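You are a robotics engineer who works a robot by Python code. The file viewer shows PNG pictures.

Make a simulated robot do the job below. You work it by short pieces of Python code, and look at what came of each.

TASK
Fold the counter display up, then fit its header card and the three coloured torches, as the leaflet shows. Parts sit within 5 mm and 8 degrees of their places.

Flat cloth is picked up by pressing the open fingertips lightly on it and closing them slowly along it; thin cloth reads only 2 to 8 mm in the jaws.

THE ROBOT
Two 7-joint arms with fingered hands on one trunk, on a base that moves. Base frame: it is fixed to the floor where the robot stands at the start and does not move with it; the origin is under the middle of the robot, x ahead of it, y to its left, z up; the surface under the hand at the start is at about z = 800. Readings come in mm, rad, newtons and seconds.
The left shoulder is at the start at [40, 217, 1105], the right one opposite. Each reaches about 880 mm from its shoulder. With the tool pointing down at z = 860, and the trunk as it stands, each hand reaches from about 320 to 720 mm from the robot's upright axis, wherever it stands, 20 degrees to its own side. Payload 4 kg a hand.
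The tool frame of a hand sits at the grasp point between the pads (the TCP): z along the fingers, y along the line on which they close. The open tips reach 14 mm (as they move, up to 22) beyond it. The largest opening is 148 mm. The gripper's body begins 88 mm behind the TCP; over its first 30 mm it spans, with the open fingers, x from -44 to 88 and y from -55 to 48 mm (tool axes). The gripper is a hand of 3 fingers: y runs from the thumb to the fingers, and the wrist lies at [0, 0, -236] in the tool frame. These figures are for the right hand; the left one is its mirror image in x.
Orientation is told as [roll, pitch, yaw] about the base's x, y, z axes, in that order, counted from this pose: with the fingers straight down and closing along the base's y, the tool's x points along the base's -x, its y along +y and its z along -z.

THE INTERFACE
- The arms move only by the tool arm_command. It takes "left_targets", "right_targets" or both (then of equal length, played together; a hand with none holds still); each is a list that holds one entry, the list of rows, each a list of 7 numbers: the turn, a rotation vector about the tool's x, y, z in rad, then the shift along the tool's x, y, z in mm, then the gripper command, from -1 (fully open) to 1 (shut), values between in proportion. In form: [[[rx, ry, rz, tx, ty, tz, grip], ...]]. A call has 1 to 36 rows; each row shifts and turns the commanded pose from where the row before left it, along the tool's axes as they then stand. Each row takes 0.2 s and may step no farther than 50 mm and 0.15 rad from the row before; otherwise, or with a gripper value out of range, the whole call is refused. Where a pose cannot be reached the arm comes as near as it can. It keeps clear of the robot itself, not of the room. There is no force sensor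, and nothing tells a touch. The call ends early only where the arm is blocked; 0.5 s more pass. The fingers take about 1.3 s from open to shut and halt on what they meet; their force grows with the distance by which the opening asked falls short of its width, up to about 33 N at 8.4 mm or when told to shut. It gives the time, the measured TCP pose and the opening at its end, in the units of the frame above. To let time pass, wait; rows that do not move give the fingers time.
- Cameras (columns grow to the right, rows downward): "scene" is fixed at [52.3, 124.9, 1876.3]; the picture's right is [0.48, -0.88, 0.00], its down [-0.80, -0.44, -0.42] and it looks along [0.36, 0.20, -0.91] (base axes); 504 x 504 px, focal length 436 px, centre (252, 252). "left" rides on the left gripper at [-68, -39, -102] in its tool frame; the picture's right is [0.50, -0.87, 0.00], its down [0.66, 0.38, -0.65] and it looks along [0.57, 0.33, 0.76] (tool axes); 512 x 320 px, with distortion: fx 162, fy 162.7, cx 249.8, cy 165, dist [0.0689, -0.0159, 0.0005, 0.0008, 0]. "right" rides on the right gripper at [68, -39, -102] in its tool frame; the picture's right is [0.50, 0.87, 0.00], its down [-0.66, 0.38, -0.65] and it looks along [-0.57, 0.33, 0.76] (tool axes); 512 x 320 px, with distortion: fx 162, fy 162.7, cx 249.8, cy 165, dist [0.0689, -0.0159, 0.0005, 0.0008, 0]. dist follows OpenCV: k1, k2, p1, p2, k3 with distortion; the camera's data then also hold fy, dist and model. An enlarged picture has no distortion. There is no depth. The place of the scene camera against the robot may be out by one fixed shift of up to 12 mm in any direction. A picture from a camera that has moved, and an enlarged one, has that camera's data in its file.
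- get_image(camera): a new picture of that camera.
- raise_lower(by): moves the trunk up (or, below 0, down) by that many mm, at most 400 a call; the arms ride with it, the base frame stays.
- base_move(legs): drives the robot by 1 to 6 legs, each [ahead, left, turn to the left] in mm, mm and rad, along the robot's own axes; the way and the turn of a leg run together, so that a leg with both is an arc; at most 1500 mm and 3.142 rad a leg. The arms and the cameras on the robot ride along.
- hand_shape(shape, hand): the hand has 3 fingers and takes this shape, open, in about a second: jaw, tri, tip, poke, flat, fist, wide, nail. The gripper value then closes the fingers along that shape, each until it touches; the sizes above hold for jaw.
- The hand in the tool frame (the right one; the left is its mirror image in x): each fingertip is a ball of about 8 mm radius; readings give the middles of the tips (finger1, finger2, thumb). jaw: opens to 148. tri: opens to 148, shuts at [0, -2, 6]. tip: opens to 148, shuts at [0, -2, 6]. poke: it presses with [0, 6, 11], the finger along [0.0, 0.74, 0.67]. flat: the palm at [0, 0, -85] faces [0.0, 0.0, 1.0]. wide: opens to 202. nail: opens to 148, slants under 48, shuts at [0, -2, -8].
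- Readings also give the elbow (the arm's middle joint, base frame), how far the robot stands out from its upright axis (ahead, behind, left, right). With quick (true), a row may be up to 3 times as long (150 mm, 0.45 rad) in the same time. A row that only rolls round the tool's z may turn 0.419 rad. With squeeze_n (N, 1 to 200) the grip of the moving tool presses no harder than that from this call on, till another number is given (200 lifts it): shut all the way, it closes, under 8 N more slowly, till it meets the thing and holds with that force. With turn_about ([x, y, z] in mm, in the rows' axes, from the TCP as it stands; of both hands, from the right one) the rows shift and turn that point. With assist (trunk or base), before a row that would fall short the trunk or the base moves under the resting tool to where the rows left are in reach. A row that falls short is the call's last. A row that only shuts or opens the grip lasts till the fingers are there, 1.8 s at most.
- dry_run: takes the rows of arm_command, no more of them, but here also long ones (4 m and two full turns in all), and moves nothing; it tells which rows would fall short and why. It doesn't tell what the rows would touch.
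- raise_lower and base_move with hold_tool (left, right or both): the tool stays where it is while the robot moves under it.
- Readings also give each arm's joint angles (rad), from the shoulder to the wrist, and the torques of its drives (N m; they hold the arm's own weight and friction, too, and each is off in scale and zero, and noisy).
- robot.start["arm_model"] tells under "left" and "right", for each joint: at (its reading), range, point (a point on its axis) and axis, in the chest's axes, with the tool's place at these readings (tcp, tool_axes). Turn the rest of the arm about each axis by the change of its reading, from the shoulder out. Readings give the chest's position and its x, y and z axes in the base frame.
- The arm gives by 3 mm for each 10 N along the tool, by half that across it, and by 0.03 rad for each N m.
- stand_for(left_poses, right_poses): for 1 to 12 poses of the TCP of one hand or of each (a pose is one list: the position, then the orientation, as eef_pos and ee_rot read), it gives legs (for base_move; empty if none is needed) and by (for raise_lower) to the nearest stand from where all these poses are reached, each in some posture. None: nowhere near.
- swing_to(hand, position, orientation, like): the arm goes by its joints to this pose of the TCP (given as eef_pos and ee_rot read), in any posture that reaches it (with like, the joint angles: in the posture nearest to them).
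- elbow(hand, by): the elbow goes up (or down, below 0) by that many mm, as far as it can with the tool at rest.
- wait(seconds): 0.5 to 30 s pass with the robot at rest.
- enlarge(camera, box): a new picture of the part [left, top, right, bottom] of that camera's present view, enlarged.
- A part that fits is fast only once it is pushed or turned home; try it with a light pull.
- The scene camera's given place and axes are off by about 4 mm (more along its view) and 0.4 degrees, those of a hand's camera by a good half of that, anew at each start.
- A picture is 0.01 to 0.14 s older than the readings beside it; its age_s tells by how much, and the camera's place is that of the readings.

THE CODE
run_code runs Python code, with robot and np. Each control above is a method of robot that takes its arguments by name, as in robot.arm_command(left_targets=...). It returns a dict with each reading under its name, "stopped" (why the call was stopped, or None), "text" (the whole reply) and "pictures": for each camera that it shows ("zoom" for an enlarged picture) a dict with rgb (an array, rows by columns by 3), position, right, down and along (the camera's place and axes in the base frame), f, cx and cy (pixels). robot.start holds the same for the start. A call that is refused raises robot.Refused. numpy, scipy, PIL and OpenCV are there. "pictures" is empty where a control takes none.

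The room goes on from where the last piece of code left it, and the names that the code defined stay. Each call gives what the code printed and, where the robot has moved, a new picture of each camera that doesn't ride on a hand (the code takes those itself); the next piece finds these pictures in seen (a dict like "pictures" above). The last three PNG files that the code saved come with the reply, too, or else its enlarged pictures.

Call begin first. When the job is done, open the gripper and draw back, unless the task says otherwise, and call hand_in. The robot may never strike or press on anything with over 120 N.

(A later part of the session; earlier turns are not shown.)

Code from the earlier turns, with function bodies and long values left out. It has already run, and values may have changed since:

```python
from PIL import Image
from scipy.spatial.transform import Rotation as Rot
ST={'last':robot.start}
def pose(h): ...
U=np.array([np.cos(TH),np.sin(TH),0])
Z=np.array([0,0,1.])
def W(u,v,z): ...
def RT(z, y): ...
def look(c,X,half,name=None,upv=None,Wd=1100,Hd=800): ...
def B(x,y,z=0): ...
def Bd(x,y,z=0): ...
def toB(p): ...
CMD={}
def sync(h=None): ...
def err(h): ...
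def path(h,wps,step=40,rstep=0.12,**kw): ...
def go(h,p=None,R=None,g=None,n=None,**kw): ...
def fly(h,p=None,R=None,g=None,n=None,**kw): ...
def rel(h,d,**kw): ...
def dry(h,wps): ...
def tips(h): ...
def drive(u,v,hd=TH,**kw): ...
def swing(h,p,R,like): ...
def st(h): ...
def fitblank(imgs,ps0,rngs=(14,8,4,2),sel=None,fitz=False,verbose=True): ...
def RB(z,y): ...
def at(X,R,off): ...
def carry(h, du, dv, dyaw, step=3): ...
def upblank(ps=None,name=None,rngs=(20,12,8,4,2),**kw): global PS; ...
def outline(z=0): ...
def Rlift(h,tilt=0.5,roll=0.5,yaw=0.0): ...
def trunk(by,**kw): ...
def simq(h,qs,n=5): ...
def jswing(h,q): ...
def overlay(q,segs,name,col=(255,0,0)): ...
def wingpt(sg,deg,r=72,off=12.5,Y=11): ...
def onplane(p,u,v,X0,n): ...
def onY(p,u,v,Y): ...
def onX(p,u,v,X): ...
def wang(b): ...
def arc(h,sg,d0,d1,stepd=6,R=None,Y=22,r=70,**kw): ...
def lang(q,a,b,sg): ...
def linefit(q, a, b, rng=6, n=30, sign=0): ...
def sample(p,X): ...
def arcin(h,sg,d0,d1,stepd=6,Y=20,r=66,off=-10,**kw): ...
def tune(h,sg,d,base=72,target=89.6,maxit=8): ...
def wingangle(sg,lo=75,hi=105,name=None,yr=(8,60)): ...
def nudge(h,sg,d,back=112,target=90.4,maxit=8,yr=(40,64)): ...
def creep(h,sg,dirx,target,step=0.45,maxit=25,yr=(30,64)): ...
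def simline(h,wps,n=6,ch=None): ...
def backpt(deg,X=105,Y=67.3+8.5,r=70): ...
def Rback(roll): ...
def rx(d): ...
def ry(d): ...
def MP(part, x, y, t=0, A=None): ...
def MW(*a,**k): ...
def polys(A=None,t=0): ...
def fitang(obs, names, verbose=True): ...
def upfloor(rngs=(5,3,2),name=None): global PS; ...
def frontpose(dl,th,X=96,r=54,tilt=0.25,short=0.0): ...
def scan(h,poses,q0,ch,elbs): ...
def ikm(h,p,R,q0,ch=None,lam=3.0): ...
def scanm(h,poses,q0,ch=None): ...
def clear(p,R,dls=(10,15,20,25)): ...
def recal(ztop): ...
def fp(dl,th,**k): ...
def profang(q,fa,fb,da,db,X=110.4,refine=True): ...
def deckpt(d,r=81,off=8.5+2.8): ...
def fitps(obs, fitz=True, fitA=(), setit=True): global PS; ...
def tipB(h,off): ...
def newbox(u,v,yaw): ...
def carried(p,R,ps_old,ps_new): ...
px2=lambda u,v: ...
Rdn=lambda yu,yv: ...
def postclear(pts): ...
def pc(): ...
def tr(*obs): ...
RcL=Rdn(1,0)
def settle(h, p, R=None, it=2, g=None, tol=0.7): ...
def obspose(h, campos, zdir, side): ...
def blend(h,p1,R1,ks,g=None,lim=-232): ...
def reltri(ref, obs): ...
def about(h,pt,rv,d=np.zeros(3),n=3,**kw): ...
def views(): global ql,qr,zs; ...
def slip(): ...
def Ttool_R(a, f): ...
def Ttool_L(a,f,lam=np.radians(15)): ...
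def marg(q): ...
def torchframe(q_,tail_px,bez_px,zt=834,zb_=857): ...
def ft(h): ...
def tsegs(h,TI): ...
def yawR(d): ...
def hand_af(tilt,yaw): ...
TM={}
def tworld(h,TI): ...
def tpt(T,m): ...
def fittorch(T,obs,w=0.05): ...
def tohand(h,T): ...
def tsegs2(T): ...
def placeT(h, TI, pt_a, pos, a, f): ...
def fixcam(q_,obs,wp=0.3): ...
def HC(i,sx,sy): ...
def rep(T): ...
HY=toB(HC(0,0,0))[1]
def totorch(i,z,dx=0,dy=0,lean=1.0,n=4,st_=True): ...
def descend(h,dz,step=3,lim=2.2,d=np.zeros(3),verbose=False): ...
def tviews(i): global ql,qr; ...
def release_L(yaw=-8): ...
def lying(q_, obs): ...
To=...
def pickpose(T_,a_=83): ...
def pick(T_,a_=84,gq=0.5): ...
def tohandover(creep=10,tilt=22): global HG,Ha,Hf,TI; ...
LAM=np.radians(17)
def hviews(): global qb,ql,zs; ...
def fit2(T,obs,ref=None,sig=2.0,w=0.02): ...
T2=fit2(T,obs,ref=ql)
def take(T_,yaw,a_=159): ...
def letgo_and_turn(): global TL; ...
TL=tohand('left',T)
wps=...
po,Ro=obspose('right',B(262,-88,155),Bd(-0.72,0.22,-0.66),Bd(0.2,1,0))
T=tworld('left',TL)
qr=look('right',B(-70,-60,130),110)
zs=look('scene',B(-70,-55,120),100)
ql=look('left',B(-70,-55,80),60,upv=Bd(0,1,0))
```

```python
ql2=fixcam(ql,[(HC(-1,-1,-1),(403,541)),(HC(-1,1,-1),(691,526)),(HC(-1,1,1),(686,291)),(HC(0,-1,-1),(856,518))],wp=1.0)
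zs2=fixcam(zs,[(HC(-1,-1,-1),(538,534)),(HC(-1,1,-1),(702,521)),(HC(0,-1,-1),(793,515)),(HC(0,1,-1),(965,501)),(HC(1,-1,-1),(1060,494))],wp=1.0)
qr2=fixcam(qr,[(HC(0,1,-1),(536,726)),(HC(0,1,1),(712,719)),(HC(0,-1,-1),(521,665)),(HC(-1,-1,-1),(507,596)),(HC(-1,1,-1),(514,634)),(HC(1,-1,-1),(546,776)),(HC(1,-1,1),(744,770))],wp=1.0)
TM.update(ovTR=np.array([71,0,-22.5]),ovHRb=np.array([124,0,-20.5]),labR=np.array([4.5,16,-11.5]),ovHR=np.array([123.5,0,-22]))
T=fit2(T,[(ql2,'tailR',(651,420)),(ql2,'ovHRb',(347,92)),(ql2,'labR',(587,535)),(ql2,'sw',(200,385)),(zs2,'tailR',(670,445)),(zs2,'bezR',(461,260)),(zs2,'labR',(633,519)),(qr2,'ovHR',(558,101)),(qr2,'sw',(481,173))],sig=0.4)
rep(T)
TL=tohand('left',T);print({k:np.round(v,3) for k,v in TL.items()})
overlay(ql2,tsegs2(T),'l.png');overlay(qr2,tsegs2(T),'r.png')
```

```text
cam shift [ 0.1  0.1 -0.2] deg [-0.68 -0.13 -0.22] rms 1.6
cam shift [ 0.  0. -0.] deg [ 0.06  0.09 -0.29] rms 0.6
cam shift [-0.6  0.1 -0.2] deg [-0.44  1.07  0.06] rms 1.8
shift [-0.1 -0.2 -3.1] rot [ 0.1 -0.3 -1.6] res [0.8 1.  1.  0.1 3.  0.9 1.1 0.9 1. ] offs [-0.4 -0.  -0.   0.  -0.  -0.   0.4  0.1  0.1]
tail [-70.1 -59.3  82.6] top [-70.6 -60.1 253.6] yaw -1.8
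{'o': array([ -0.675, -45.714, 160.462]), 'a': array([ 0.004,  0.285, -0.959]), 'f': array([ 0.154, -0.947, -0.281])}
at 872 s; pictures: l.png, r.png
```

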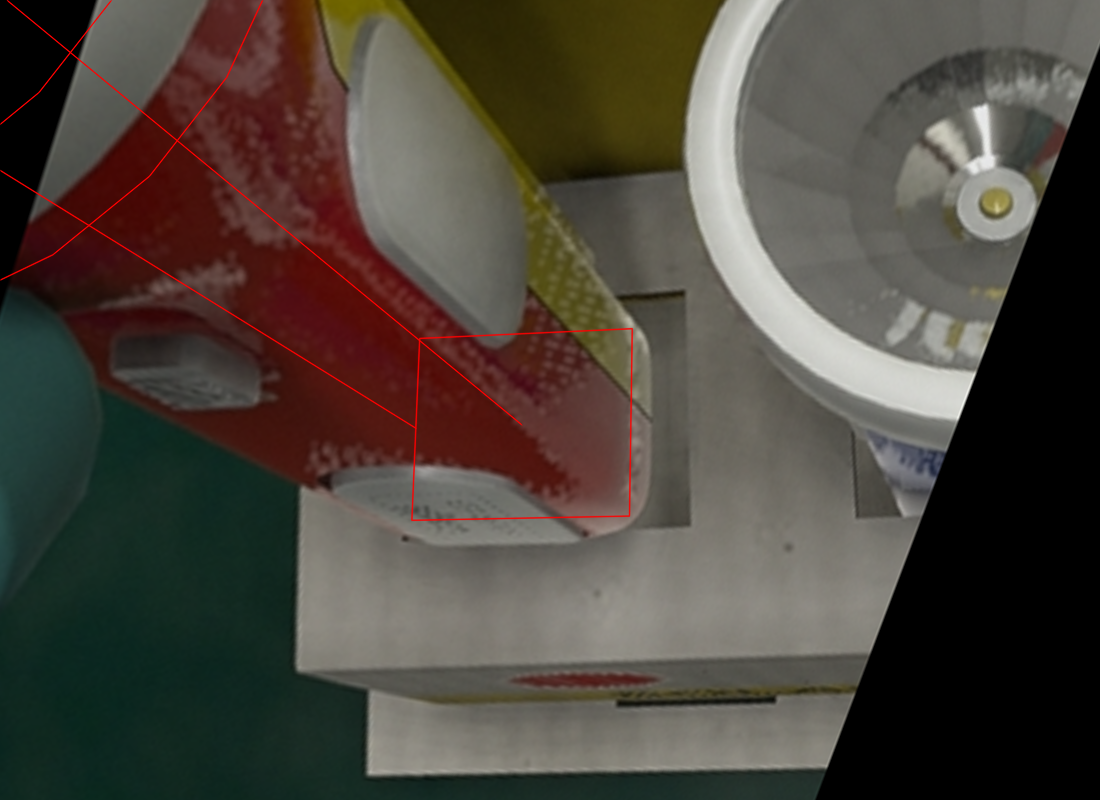

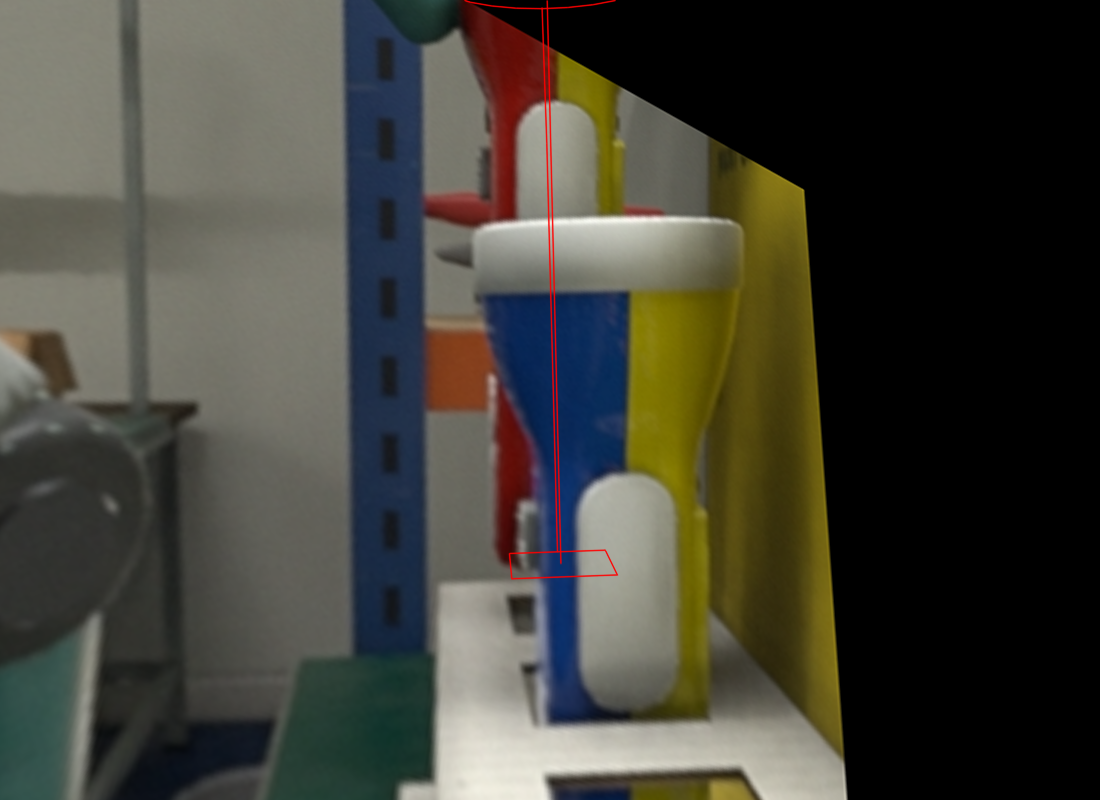

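```python
totorch(-1,72,lean=1.5,n=4)
rep(tworld('left',TL))
def tviews(i):
    global qr,ql,zs
    qr=look('right',B(70.2*i,-62,75),30,Wd=500,Hd=800)
    ql=look('left',B(70.2*i,-55,70),36,Wd=800,Hd=800,upv=Bd(0,1,0))
    zs=look('scene',B(70.2*i,-55,70),36,Wd=700,Hd=800)
    Image.fromarray(np.hstack([qr['rgb'],ql['rgb'],zs['rgb']])).save('v.png')
tviews(-1)
```

```text
settled [-0.1  1.7 -0.9] [-0.002 -0.006  0.004]
tail [-71.3 -54.2  71.1] top [-71.9 -59.6 242. ] yaw 0.2
at 874 s; pictures: scene, v.png
```

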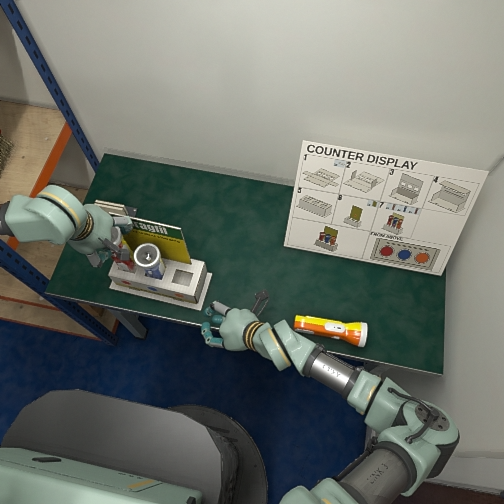

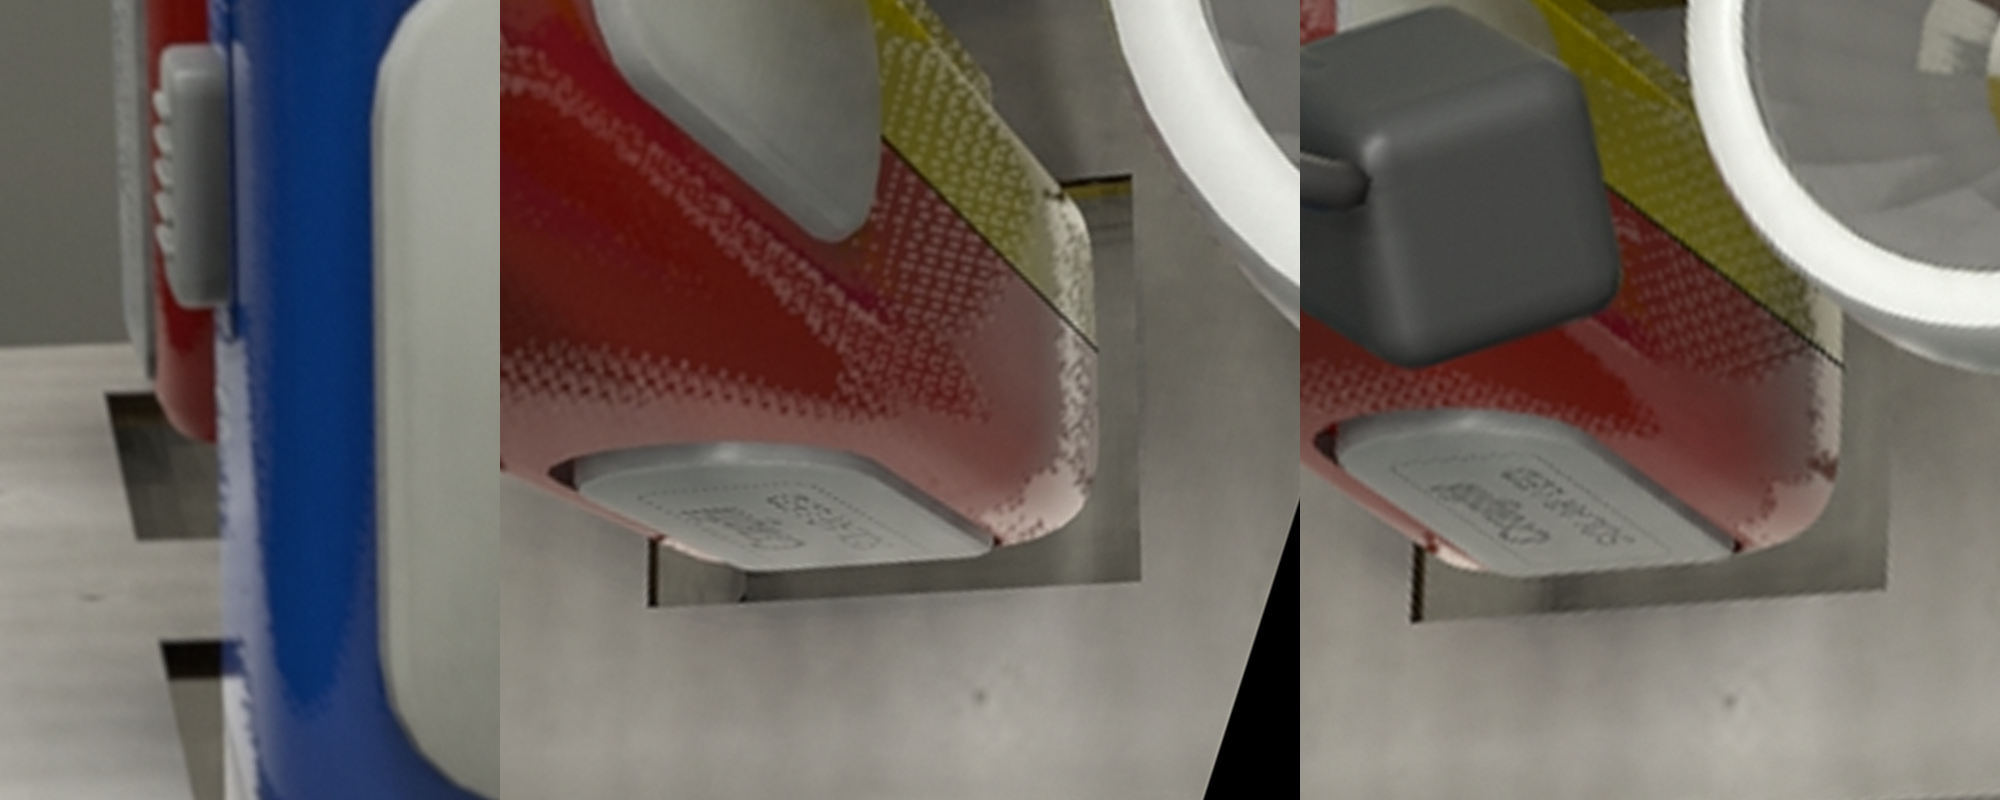

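```python
ok=descend('left',2,step=2,lim=1.8,d=Bd(-0.5,-0.6,0),verbose=True);rep(tworld('left',TL))
if ok: ok=descend('left',10,step=2.5,lim=1.8,verbose=True);rep(tworld('left',TL))
tviews(-1)
```

```text
[ 0.9 -0.4  0.9] [-0.2  0.3 -0.4 -0.5]
tail [-71.3 -53.6  69.1] top [-72.2 -59.3 240. ] yaw 0.2
[ 0.6 -0.6  0.8] [ 0.1 -0.8  0.   0.2]
[0.4 0.5 1.4] [0.2 0.1 0.5 0.4]
[ 0.8 -0.1  1.9] [ 0.1 -0.8 -0.1  0.3]
[ 1.4 -0.6  1.3] [-0.  -0.9  0.2  0.3]
tail [-71.5 -53.1  59.5] top [-72.1 -58.8 230.4] yaw 0.1
at 877 s; pictures: scene, v.png
```

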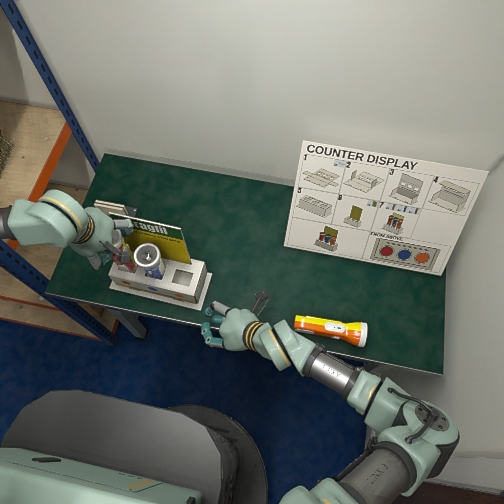

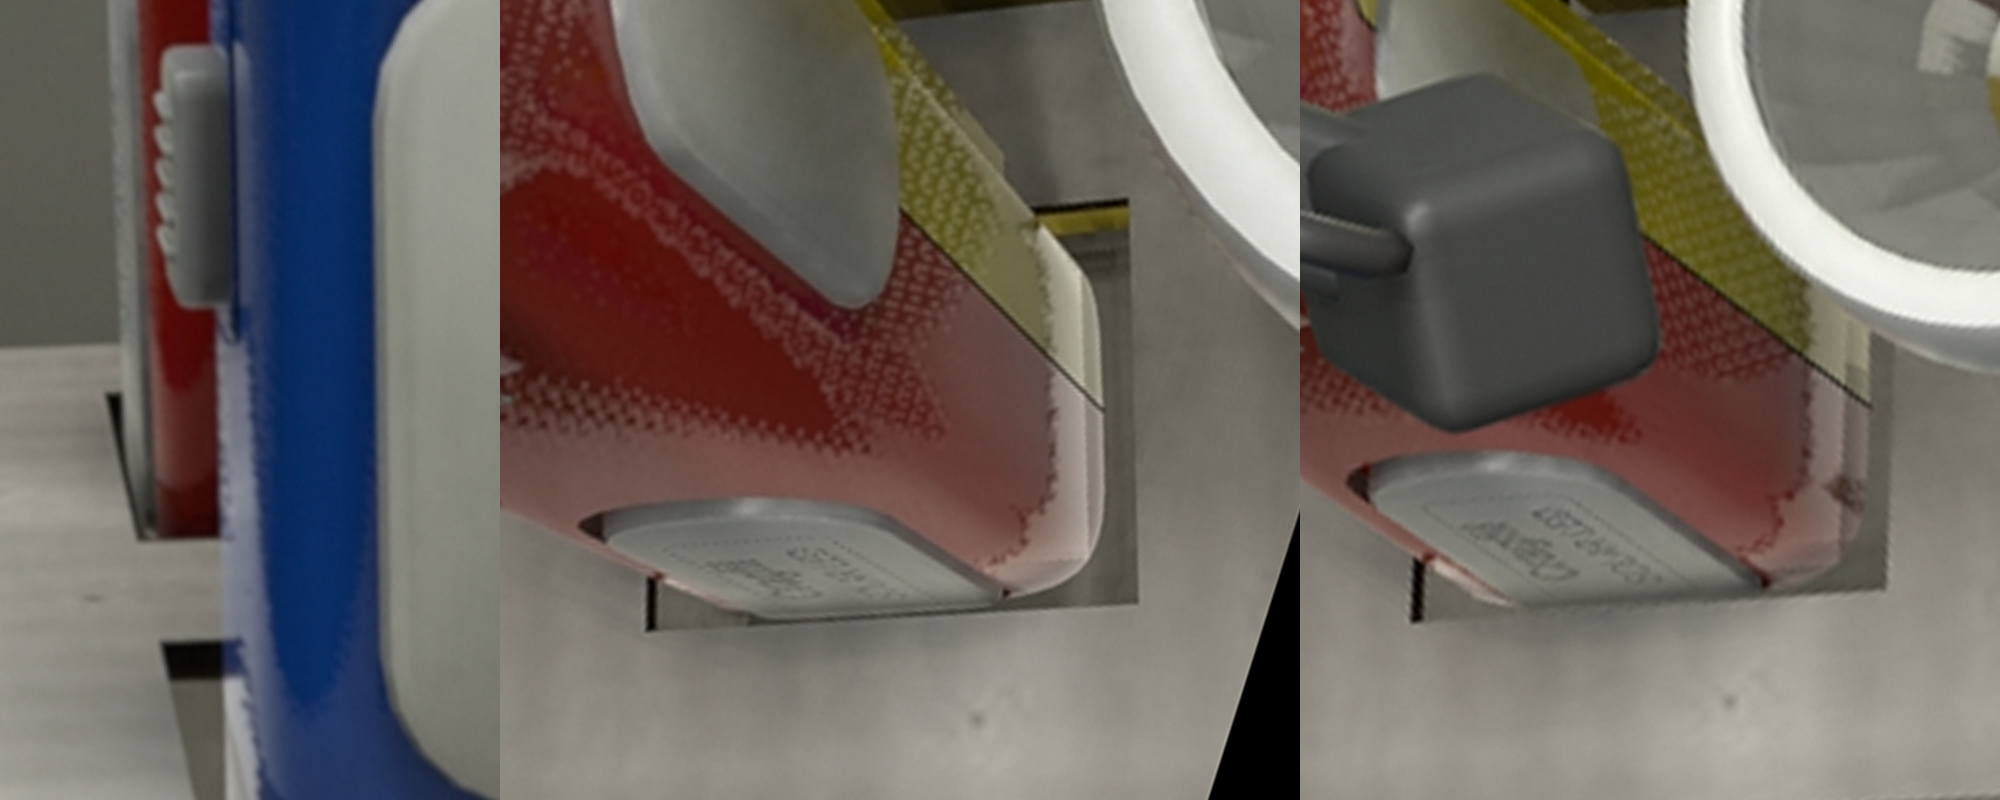

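```python
about('left',B(-70.2,HY,68),Bd(1,0,0)*-np.radians(0.6),np.zeros(3),n=2,quiet=True)
ok=descend('left',41,step=7,lim=2.5,d=Bd(0.3,41*0.022+0.3,0),verbose=True);rep(tworld('left',TL));print(pc())
qr=look('right',B(-50,-45,150),100,Wd=800,Hd=800)
zs=look('scene',B(-40,-50,150),100,Wd=900,Hd=800)
Image.fromarray(np.hstack([qr['rgb'],zs['rgb']])).save('v.png')
ql=look('left',B(-35,-40,170),70,'l.png',upv=Bd(0,1,0))
print(np.round([toB(t) for t in tips('left')],1))
```

```text
[ 1.2 -0.9  1.7] [-1.  -0.2  0.1  0.3]
[1.1 0.2 1.8] [-0.9  1.2  0.3 -0. ]
[0.9 1.7 2. ] [-0.9  1.2  0.3  0.5]
[ 0.6 -0.3 -0. ] [-1.   0.7  0.2  0.4]
[ 1.5 -0.6  0.2] [-0.4  0.4  0.4  0.4]
[1.6 0.9 1.3] [-0.8  0.2  0.1  0.4]
tail [-73.8 -52.2  18.5] top [-73.2 -55.8 189.5] yaw 0.1
133
[[ -46.1  -36.8  186.3]
 [-104.6  -45.3  185.7]
 [ -68.5  -86.8  171.1]]
at 883 s; pictures: scene, v.png, l.png
```

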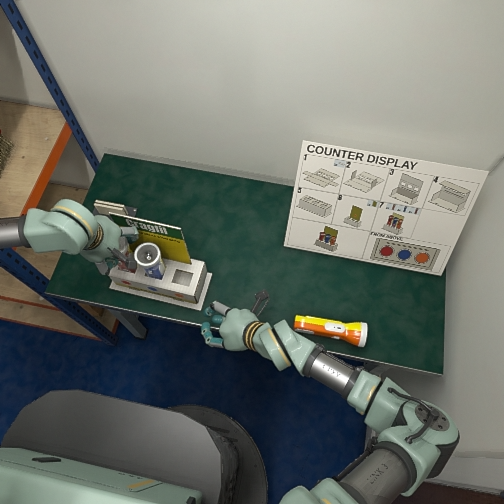

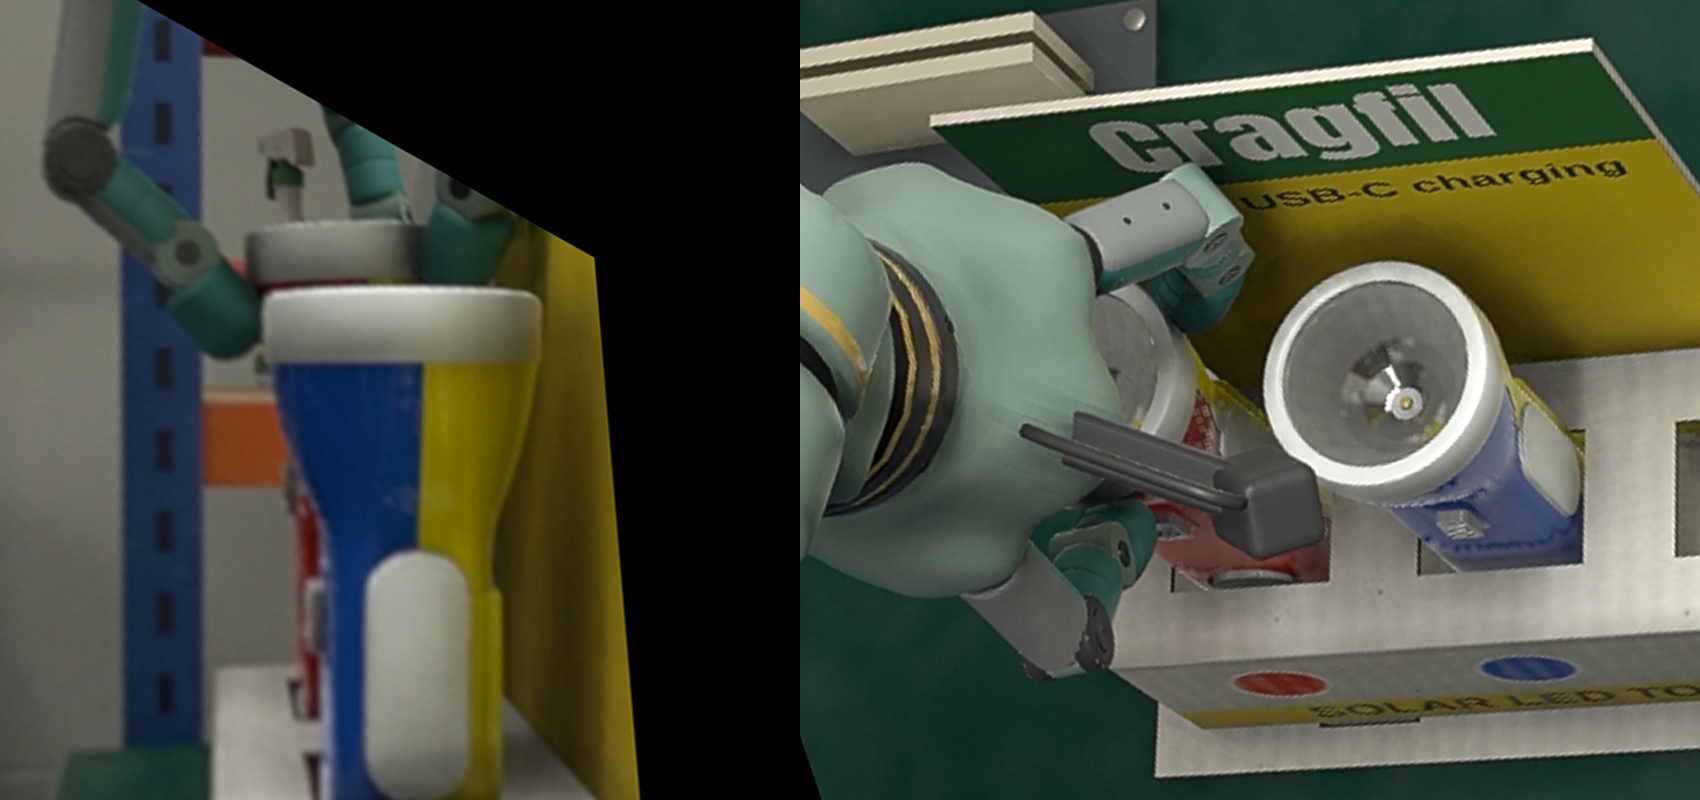

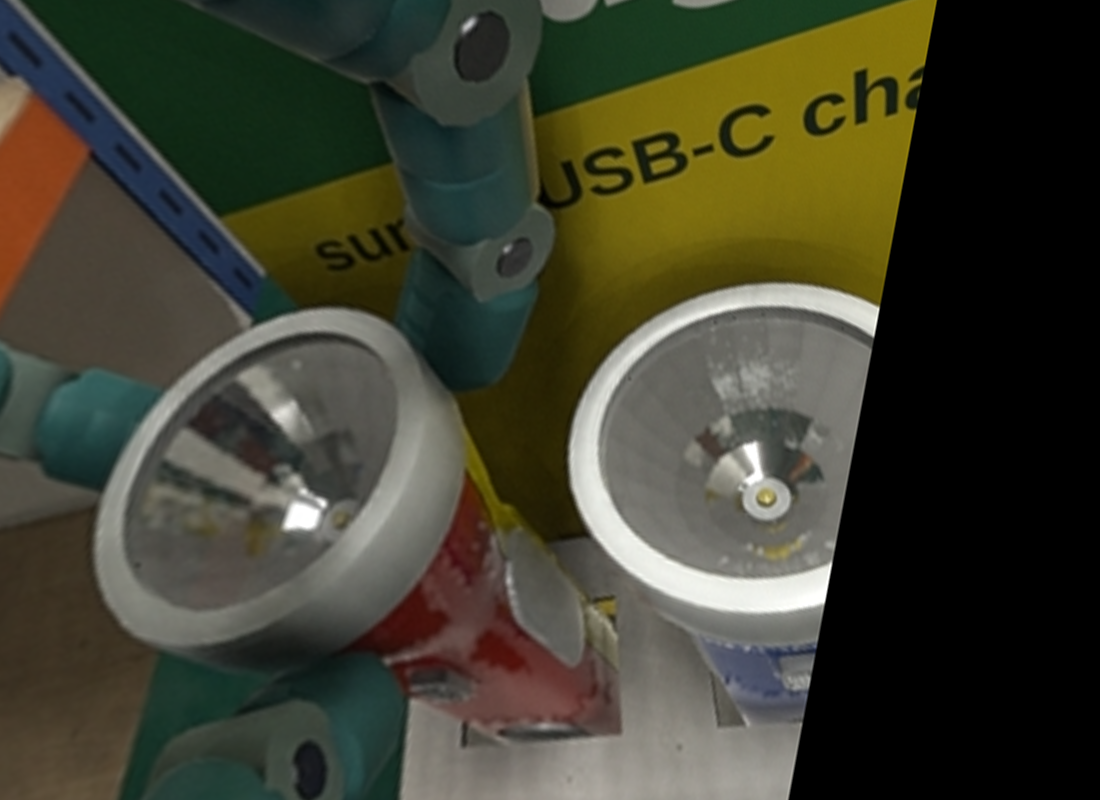

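```python
ok=descend('left',12,step=6,lim=2.5,d=Bd(1.8,0,0),verbose=True);rep(tworld('left',TL))
about('left',B(-70.2,HY,68),Bd(1,0,0)*-np.radians(0.5),np.zeros(3),n=2,quiet=True)
ok=descend('left',16,step=2,lim=1.8,verbose=True);rep(tworld('left',TL));ft('left')
qr=look('right',B(-50,-45,150),100,Wd=800,Hd=800)
zs=look('scene',B(-40,-50,150),100,Wd=900,Hd=800)
Image.fromarray(np.hstack([qr['rgb'],zs['rgb']])).save('v.png')
```

```text
[-0.5 -0.4  1.7] [-0.1  0.3  0.1  0.3]
[ 1.3  0.8 -0.1] [ 0.   0.2 -0.2  0.4]
tail [-71.9 -52.8   5.1] top [-71.3 -56.1 176.1] yaw 0.1
[ 0.3 -0.1  1.1] [-1.1  0.4 -0.7  0.7]
[0.2 0.  0.4] [-1.1 -0.2 -0.4  0.3]
[ 0.1 -1.8  1.7] [-1.2 -0.1 -0.4 -0. ]
[-0.  -0.8  1.9] [-0.8  0.6 -0.5  0.5]
resistance 3 [-0.  -0.8  1.9] [-0.8  0.6 -0.5  0.5 -0.2  0.1  0.1]
tail [-69.8 -54.8  -0.9] top [-69.6 -56.4 170.1] yaw 0.1
0.39 54.3 [[-29.4, 15.3, 4.8], [29.3, 16.3, 4.9], [0.1, -32.5, 4.5]]
at 888 s; pictures: scene, v.png
```

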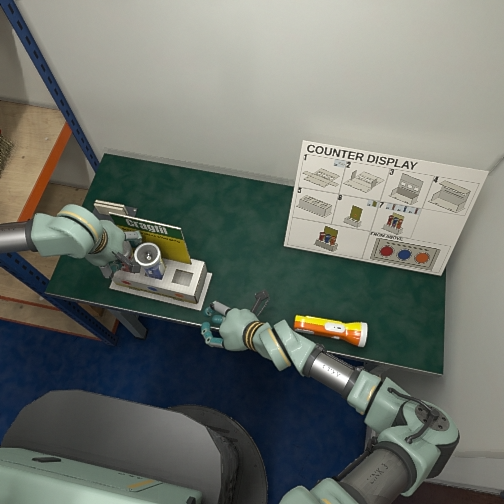

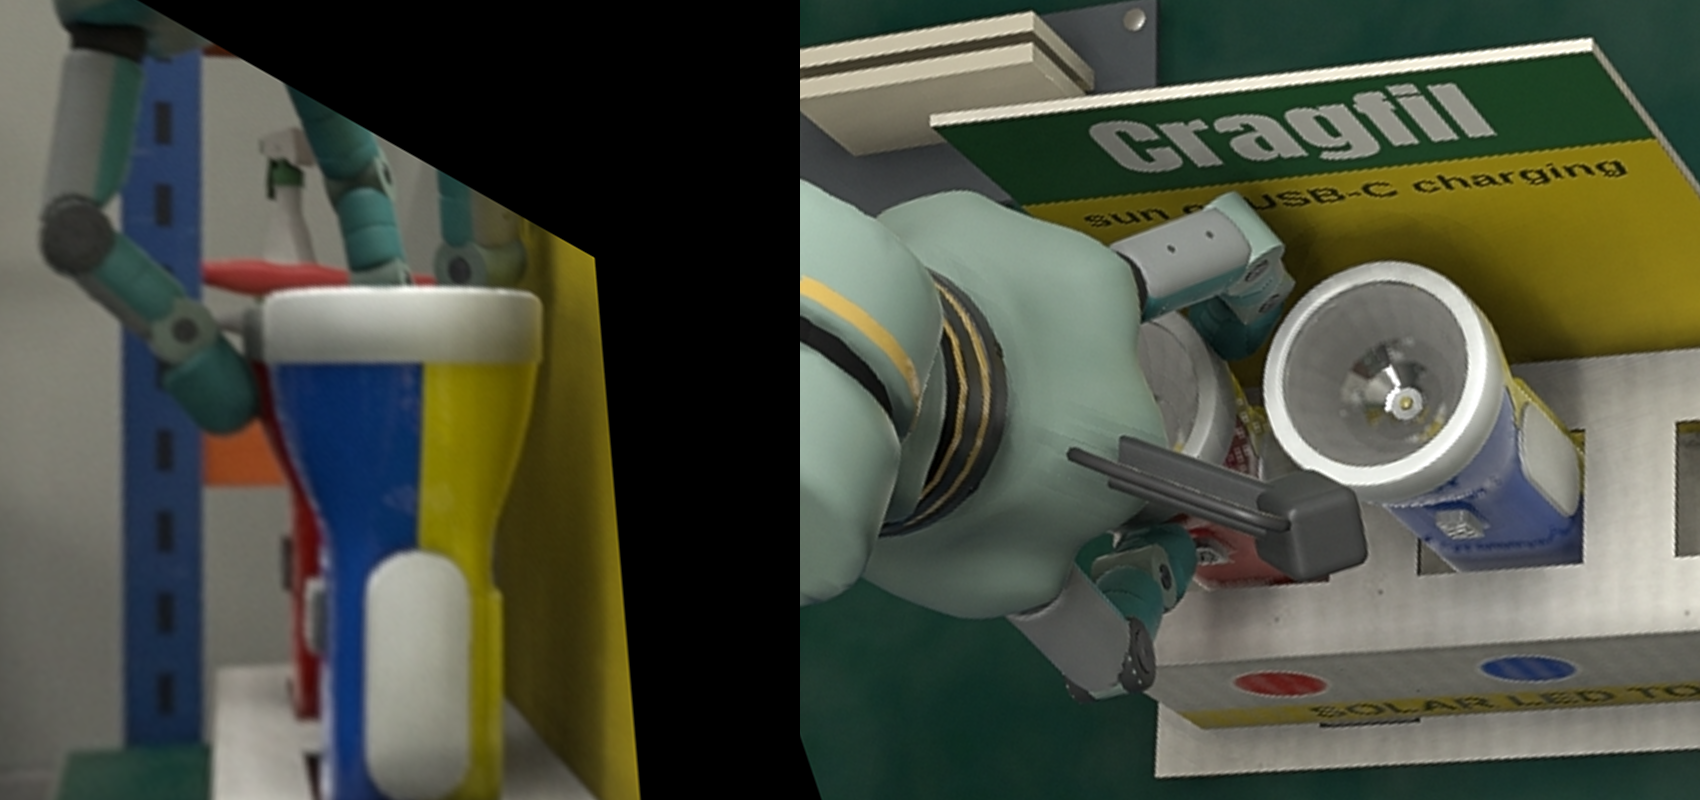

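```python
def seat(maxd=8):
    t0_=np.array(ST['last']['left_joint torques'])
    for k_ in range(int(maxd/1.5)):
        go('left',CMD['left'][0]-Z*1.5,None,None,2,quiet=True);dt=np.array(ST['last']['left_joint torques'])-t0_
        print(np.round(err('left')[0],1),np.round(dt[:4],1),np.round(toB(tworld('left',TL)[0]),1))
        if dt[0]+dt[2]<-2.2: return True
    return False
def release_L(dx=0):
    go('left',CMD['left'][0]+Z*2,None,None,2,quiet=True)
    go('left',None,None,0.25,3,quiet=True);ft('left')
    go('left',CMD['left'][0]+Bd(dx,0,0),None,0.13,4,quiet=True);ft('left')
    p2=CMD['left'][0]
    go('left',p2+Z*14,None,None,3,quiet=True)
    go('left',p2+Z*24+Bd(0,-1,0),None,0.05,3,quiet=True)
    go('left',p2+Z*55+Bd(0,-9,0),None,None,4)
    sync('left')
if seat():
    release_L(-0.5)
    fly('left',CMD['left'][0]+Z*50+Bd(0,-40,0))
qr=look('right',B(-50,-45,150),100,Wd=800,Hd=800)
zs=look('scene',B(-40,-50,150),100,Wd=900,Hd=800)
Image.fromarray(np.hstack([qr['rgb'],zs['rgb']])).save('v.png')
ql=look('left',B(-30,-45,120),120,'l.png',upv=Bd(0,1,0))
```

```text
[ 0.8 -1.3  2.2] [-0.3 -0.8 -0.1 -0.4] [-69.4 -53.9  -2.1]
[0.3 0.3 2.1] [-1.  -0.8 -0.2 -0.5] [-70.6 -54.4  -3.7]
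[0.5 0.8 3.2] [-2.5  0.2 -1.3 -1. ] [-71.1 -54.3  -4.1]
0.25 56.3 [[-30.5, 17.5, 4.6], [31.2, 16.7, 6.8], [-0.2, -35.7, 4.8]]
0.13 64.0 [[-33.9, 19.8, 5.0], [34.5, 20.0, 5.4], [0.0, -39.4, 6.3]]
left uvz [ 418.8  496.2 1021. ] B [-70.7 -66.2 218. ] err [ 1.  -0.1  1.5] [0.    0.001 0.004] open 70.5 q [ 1.33  0.74 -1.5   2.01  1.65 -1.82  1.95] elb [ 232.  741. 1257.]
left uvz [ 378.9  499.4 1071.4] B [ -72.1 -106.2  268.4] err [0.1 1.4 0.4] [-0.002 -0.    -0.   ] open 70.5 q [ 1.47  0.8  -1.53  2.19  1.81 -1.9   2.11] elb [ 224.  758. 1296.]
at 898 s; pictures: scene, v.png, l.png
```

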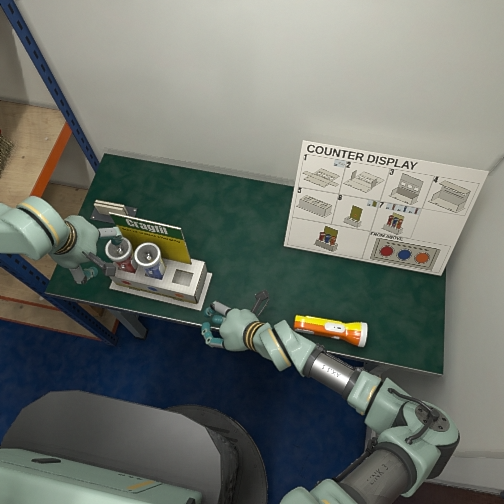

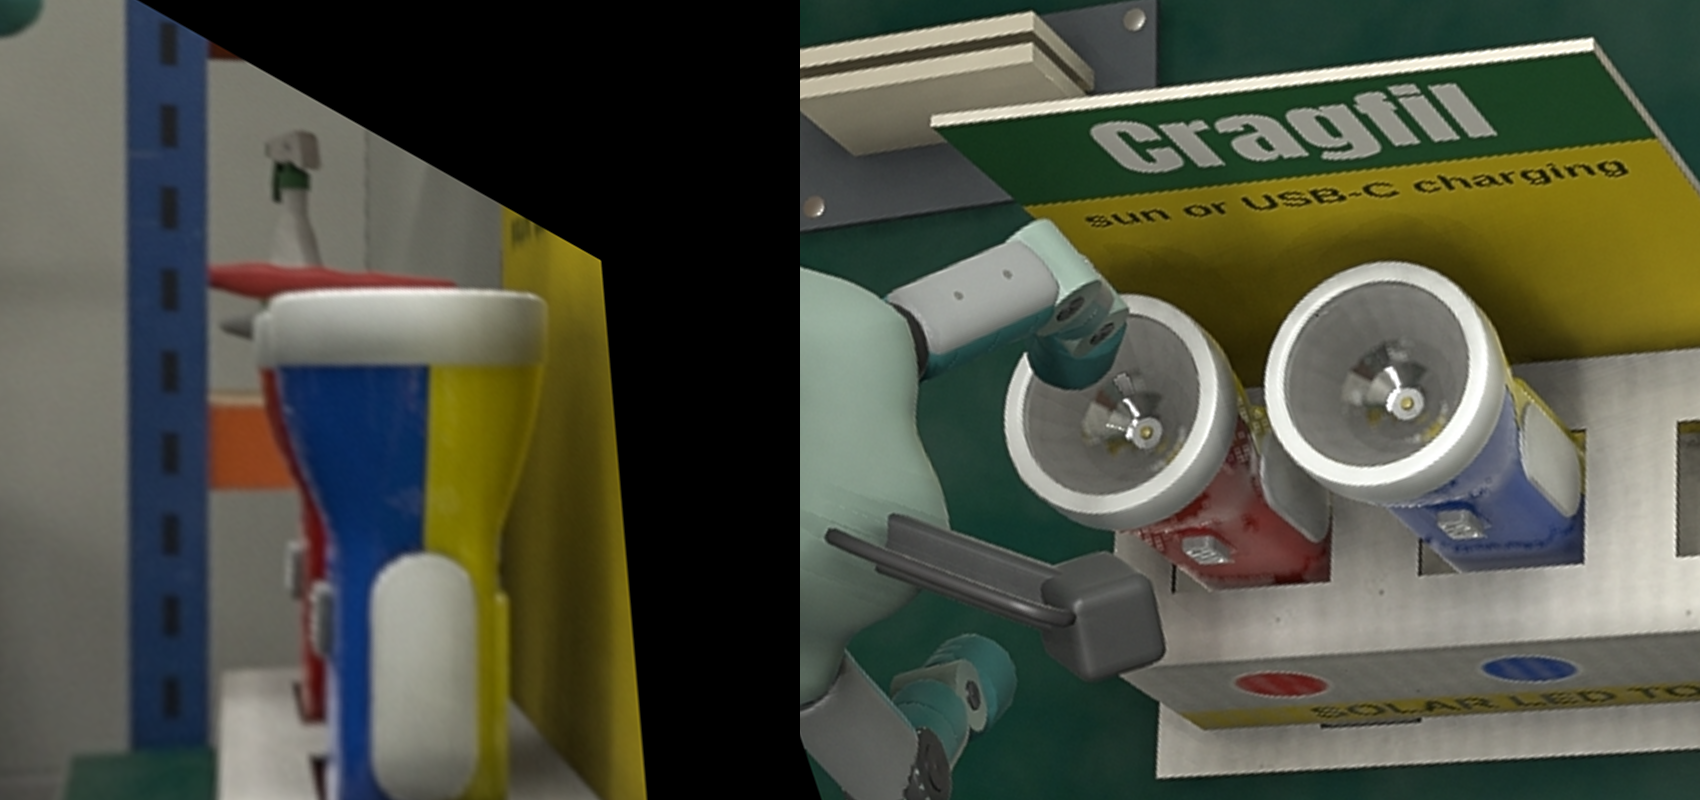

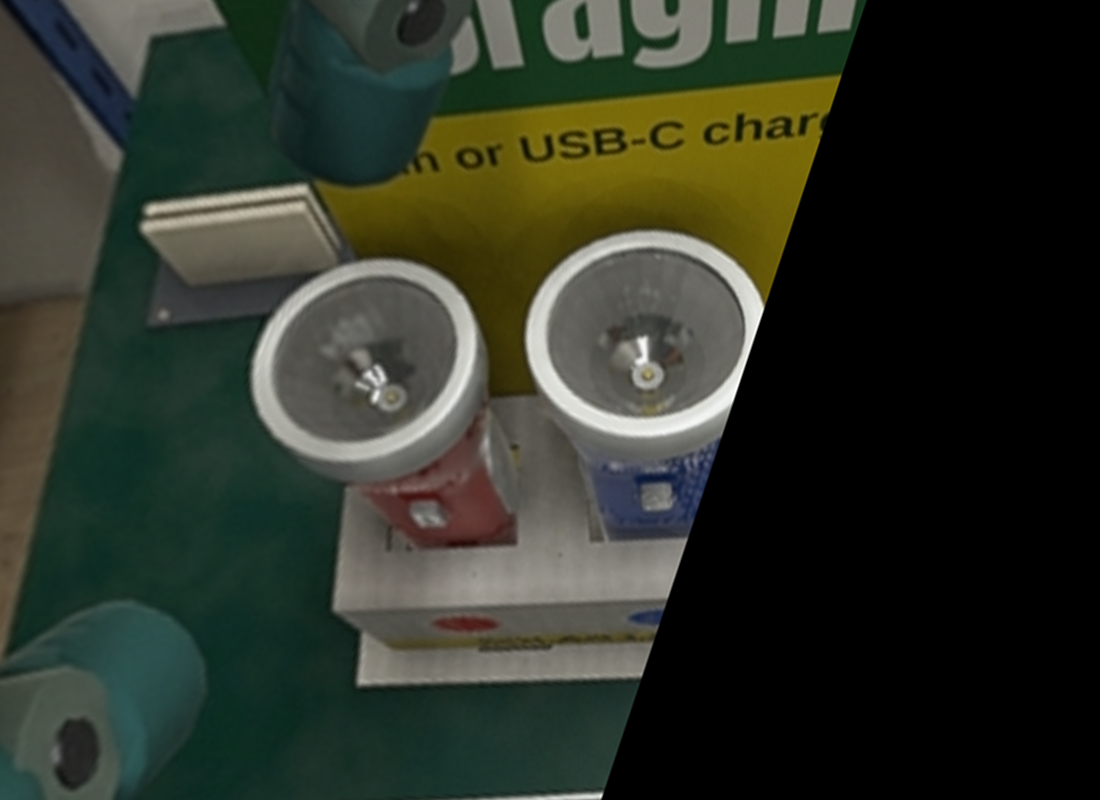

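```python
path('left',[(W(360,470,1150),None,-0.1),(W(330,350,1170),RcL,-0.1),(W(315,325,1170),Rdn(0,-1),-0.1)],free=True)
sync('right')
fly('right',W(350,190,1000),Rdn(0,-1),0.05)
drive(-50,310)
Gp,Rpk=pickpose(To)
simline('right',[(W(410,60,990),RT((0,0,-1),(1,-0.5,0))),(Gp+Z*100,Rpk),(Gp,Rpk)])
fly('right',W(410,60,990),RT((0,0,-1),(1,-0.5,0)),0.05)
fly('right',Gp+Z*100,Rpk,0.05)
fly('right',Gp+Z*50,Rpk,0.05,3)
settle('right',Gp+Z*50,Rpk)
qa=look('right',To[0]+To[1]*75,90)
overlay(qa,tsegs2(To)+[(t,t+Rpk[:,2]*50) for t in tips('right')],'a.png')
```

```text
left uvz [ 313.8  323.6 1170.1] B [ 106.5 -163.2  367.1] err [-1.2 -1.4  0.1] [-0.001  0.002 -0.005] open 80.8 q [ 1.57  0.29 -1.28  1.96  2.54 -2.33  0.97] elb [ 308.  591. 1331.]
right uvz [ 352.2  194.1 1002. ] B [ 234.1 -118.9  199. ] err [2.2 4.1 2. ] [-0.002  0.004  0.002] open 69.5 q [ 1.63  0.49 -1.93  1.95 -2.08  1.47 -0.53] elb [ 287.  -61. 1333.]
base [-50.859 310.131   0.   ] 0.295 None [533.0, 276.0, 355.0, 435.0]
[ 1.76  0.76 -2.18  1.89 -1.94  1.27 -1.93] res 0.0 elb [ 272. -144. 1357.]
[ 1.71  0.85 -2.34  1.85 -2.02  1.14 -2.43] res 0.0 elb [ 250. -170. 1338.]
[ 1.46  0.76 -2.31  1.65 -2.08  0.96 -2.36] res 0.0 elb [ 267. -146. 1269.]
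right uvz [408.9  58.5 988.2] B [367.  -56.2 185.2] err [-1.1 -1.5 -1.8] [-0.004  0.002  0.001] open 69.6 q [ 1.76  0.78 -2.18  1.92 -1.96  1.28 -1.93] elb [ 266. -144. 1360.]
right uvz [389.7 -19.2 929.1] B [445.5 -71.8 126.1] err [-3.1 -1.1 -0.9] [ 0.003  0.    -0.002] open 69.6 q [ 1.68  0.9  -2.25  1.88 -2.08  1.22 -2.47] elb [ 236. -177. 1325.]
right uvz [394.2 -19.1 881. ] B [445.2 -67.3  78. ] err [ 1.4 -0.9  1. ] [ 0.001  0.001 -0.004] open 69.6 q [ 1.55  0.86 -2.24  1.78 -2.11  1.13 -2.43] elb [ 244. -168. 1293.]
settled [ 0.3  0.3 -0.5] [-0.006 -0.001  0.006]
at 915 s; pictures: scene, a.png
```

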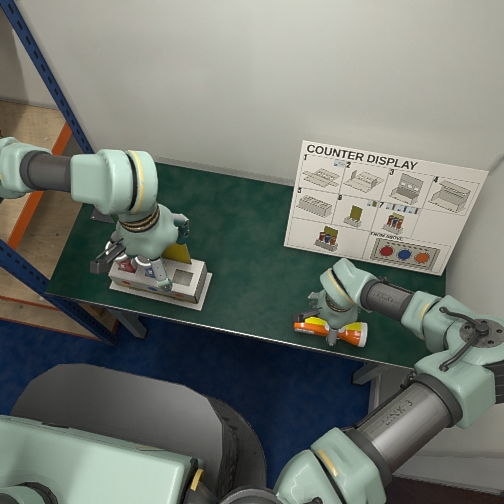

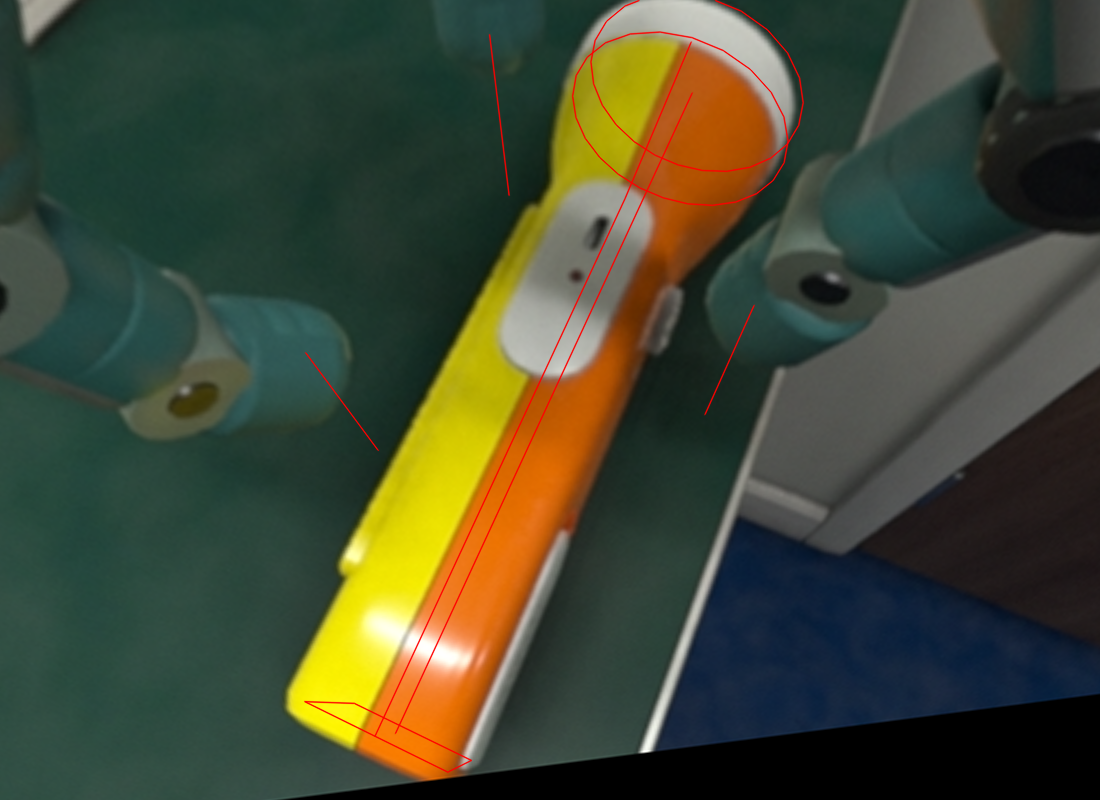

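```python
To2=lying(qa,[('tail',(355,748)),('led',(576,276)),('usb',(598,232)),('bez',(682,44)),('sw',(664,320))])
TI=pick(To2)
go('right',CMD['right'][0]+Z*10+U*10,None,None,2,quiet=True);ft('right')
T=tworld('right',TI)
qb=look('right',T[0]+T[1]*75,90);overlay(qb,tsegs2(T),'a.png')
```

```text
[384.977  66.722   0.009] [1.2 0.6 0.8 0.8 1.2]
settled [-0.5 -0.9  0.5] [ 0.003 -0.003 -0.005]
0.38 43.4 [[18.6, 13.8, 4.3], [-20.4, 13.4, 3.8], [-0.2, -30.6, 5.9]]
0.5 40.9 [[9.7, 12.0, 2.7], [-12.0, 12.0, 1.0], [0.1, -32.1, 5.7]]
0.5 40.5 [[9.4, 13.0, 1.5], [-11.8, 13.5, 0.6], [-0.2, -32.1, 6.0]]
0.5 40.0 [[9.4, 13.0, 1.5], [-11.8, 13.5, 0.6], [-0.2, -32.1, 6.0]]
at 925 s; pictures: scene, a.png
```

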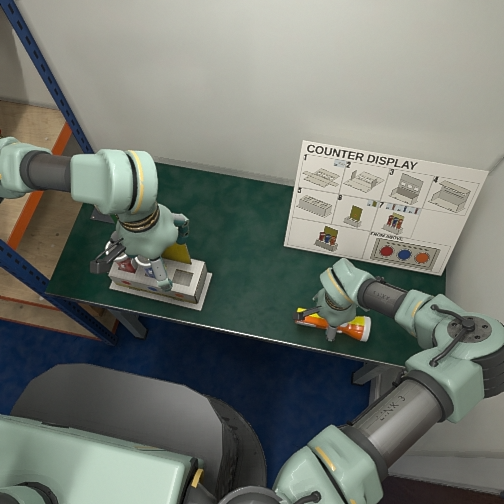

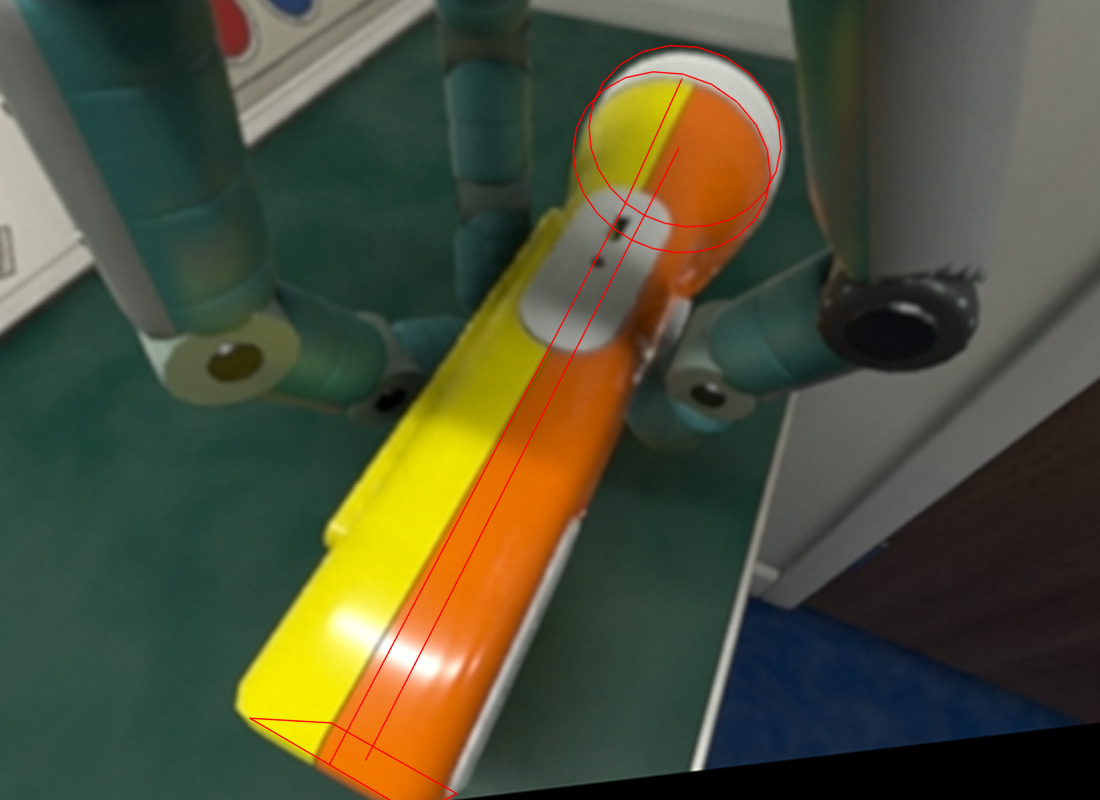

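```python
T,RH=tohandover(creep=4,tilt=20)
hviews()
```

```text
right uvz [386.1 133.8 963.6] B [292.8 -82.3 160.6] err [2.4 0.3 1.1] [-0.002  0.002 -0.002] open 40.2 q [ 0.72  0.92 -1.15  1.41 -0.98  1.33 -0.64] elb [ 158. -177. 1143.]
0.5 40.2 [[9.4, 13.0, 1.5], [-11.8, 13.5, 0.6], [-0.2, -32.1, 6.0]]
left uvz [ 393.1  188.  1091.9] B [238.3 -77.8 288.9] err [ 0.8 -0.6 -1.4] [ 0.002  0.003 -0.002] open 80.8 q [ 1.1  -0.06 -0.86  1.44  2.26 -2.43 -0.87] elb [ 324.  483. 1176.]
at 937 s; pictures: scene, l.png, s.png, a.png
```

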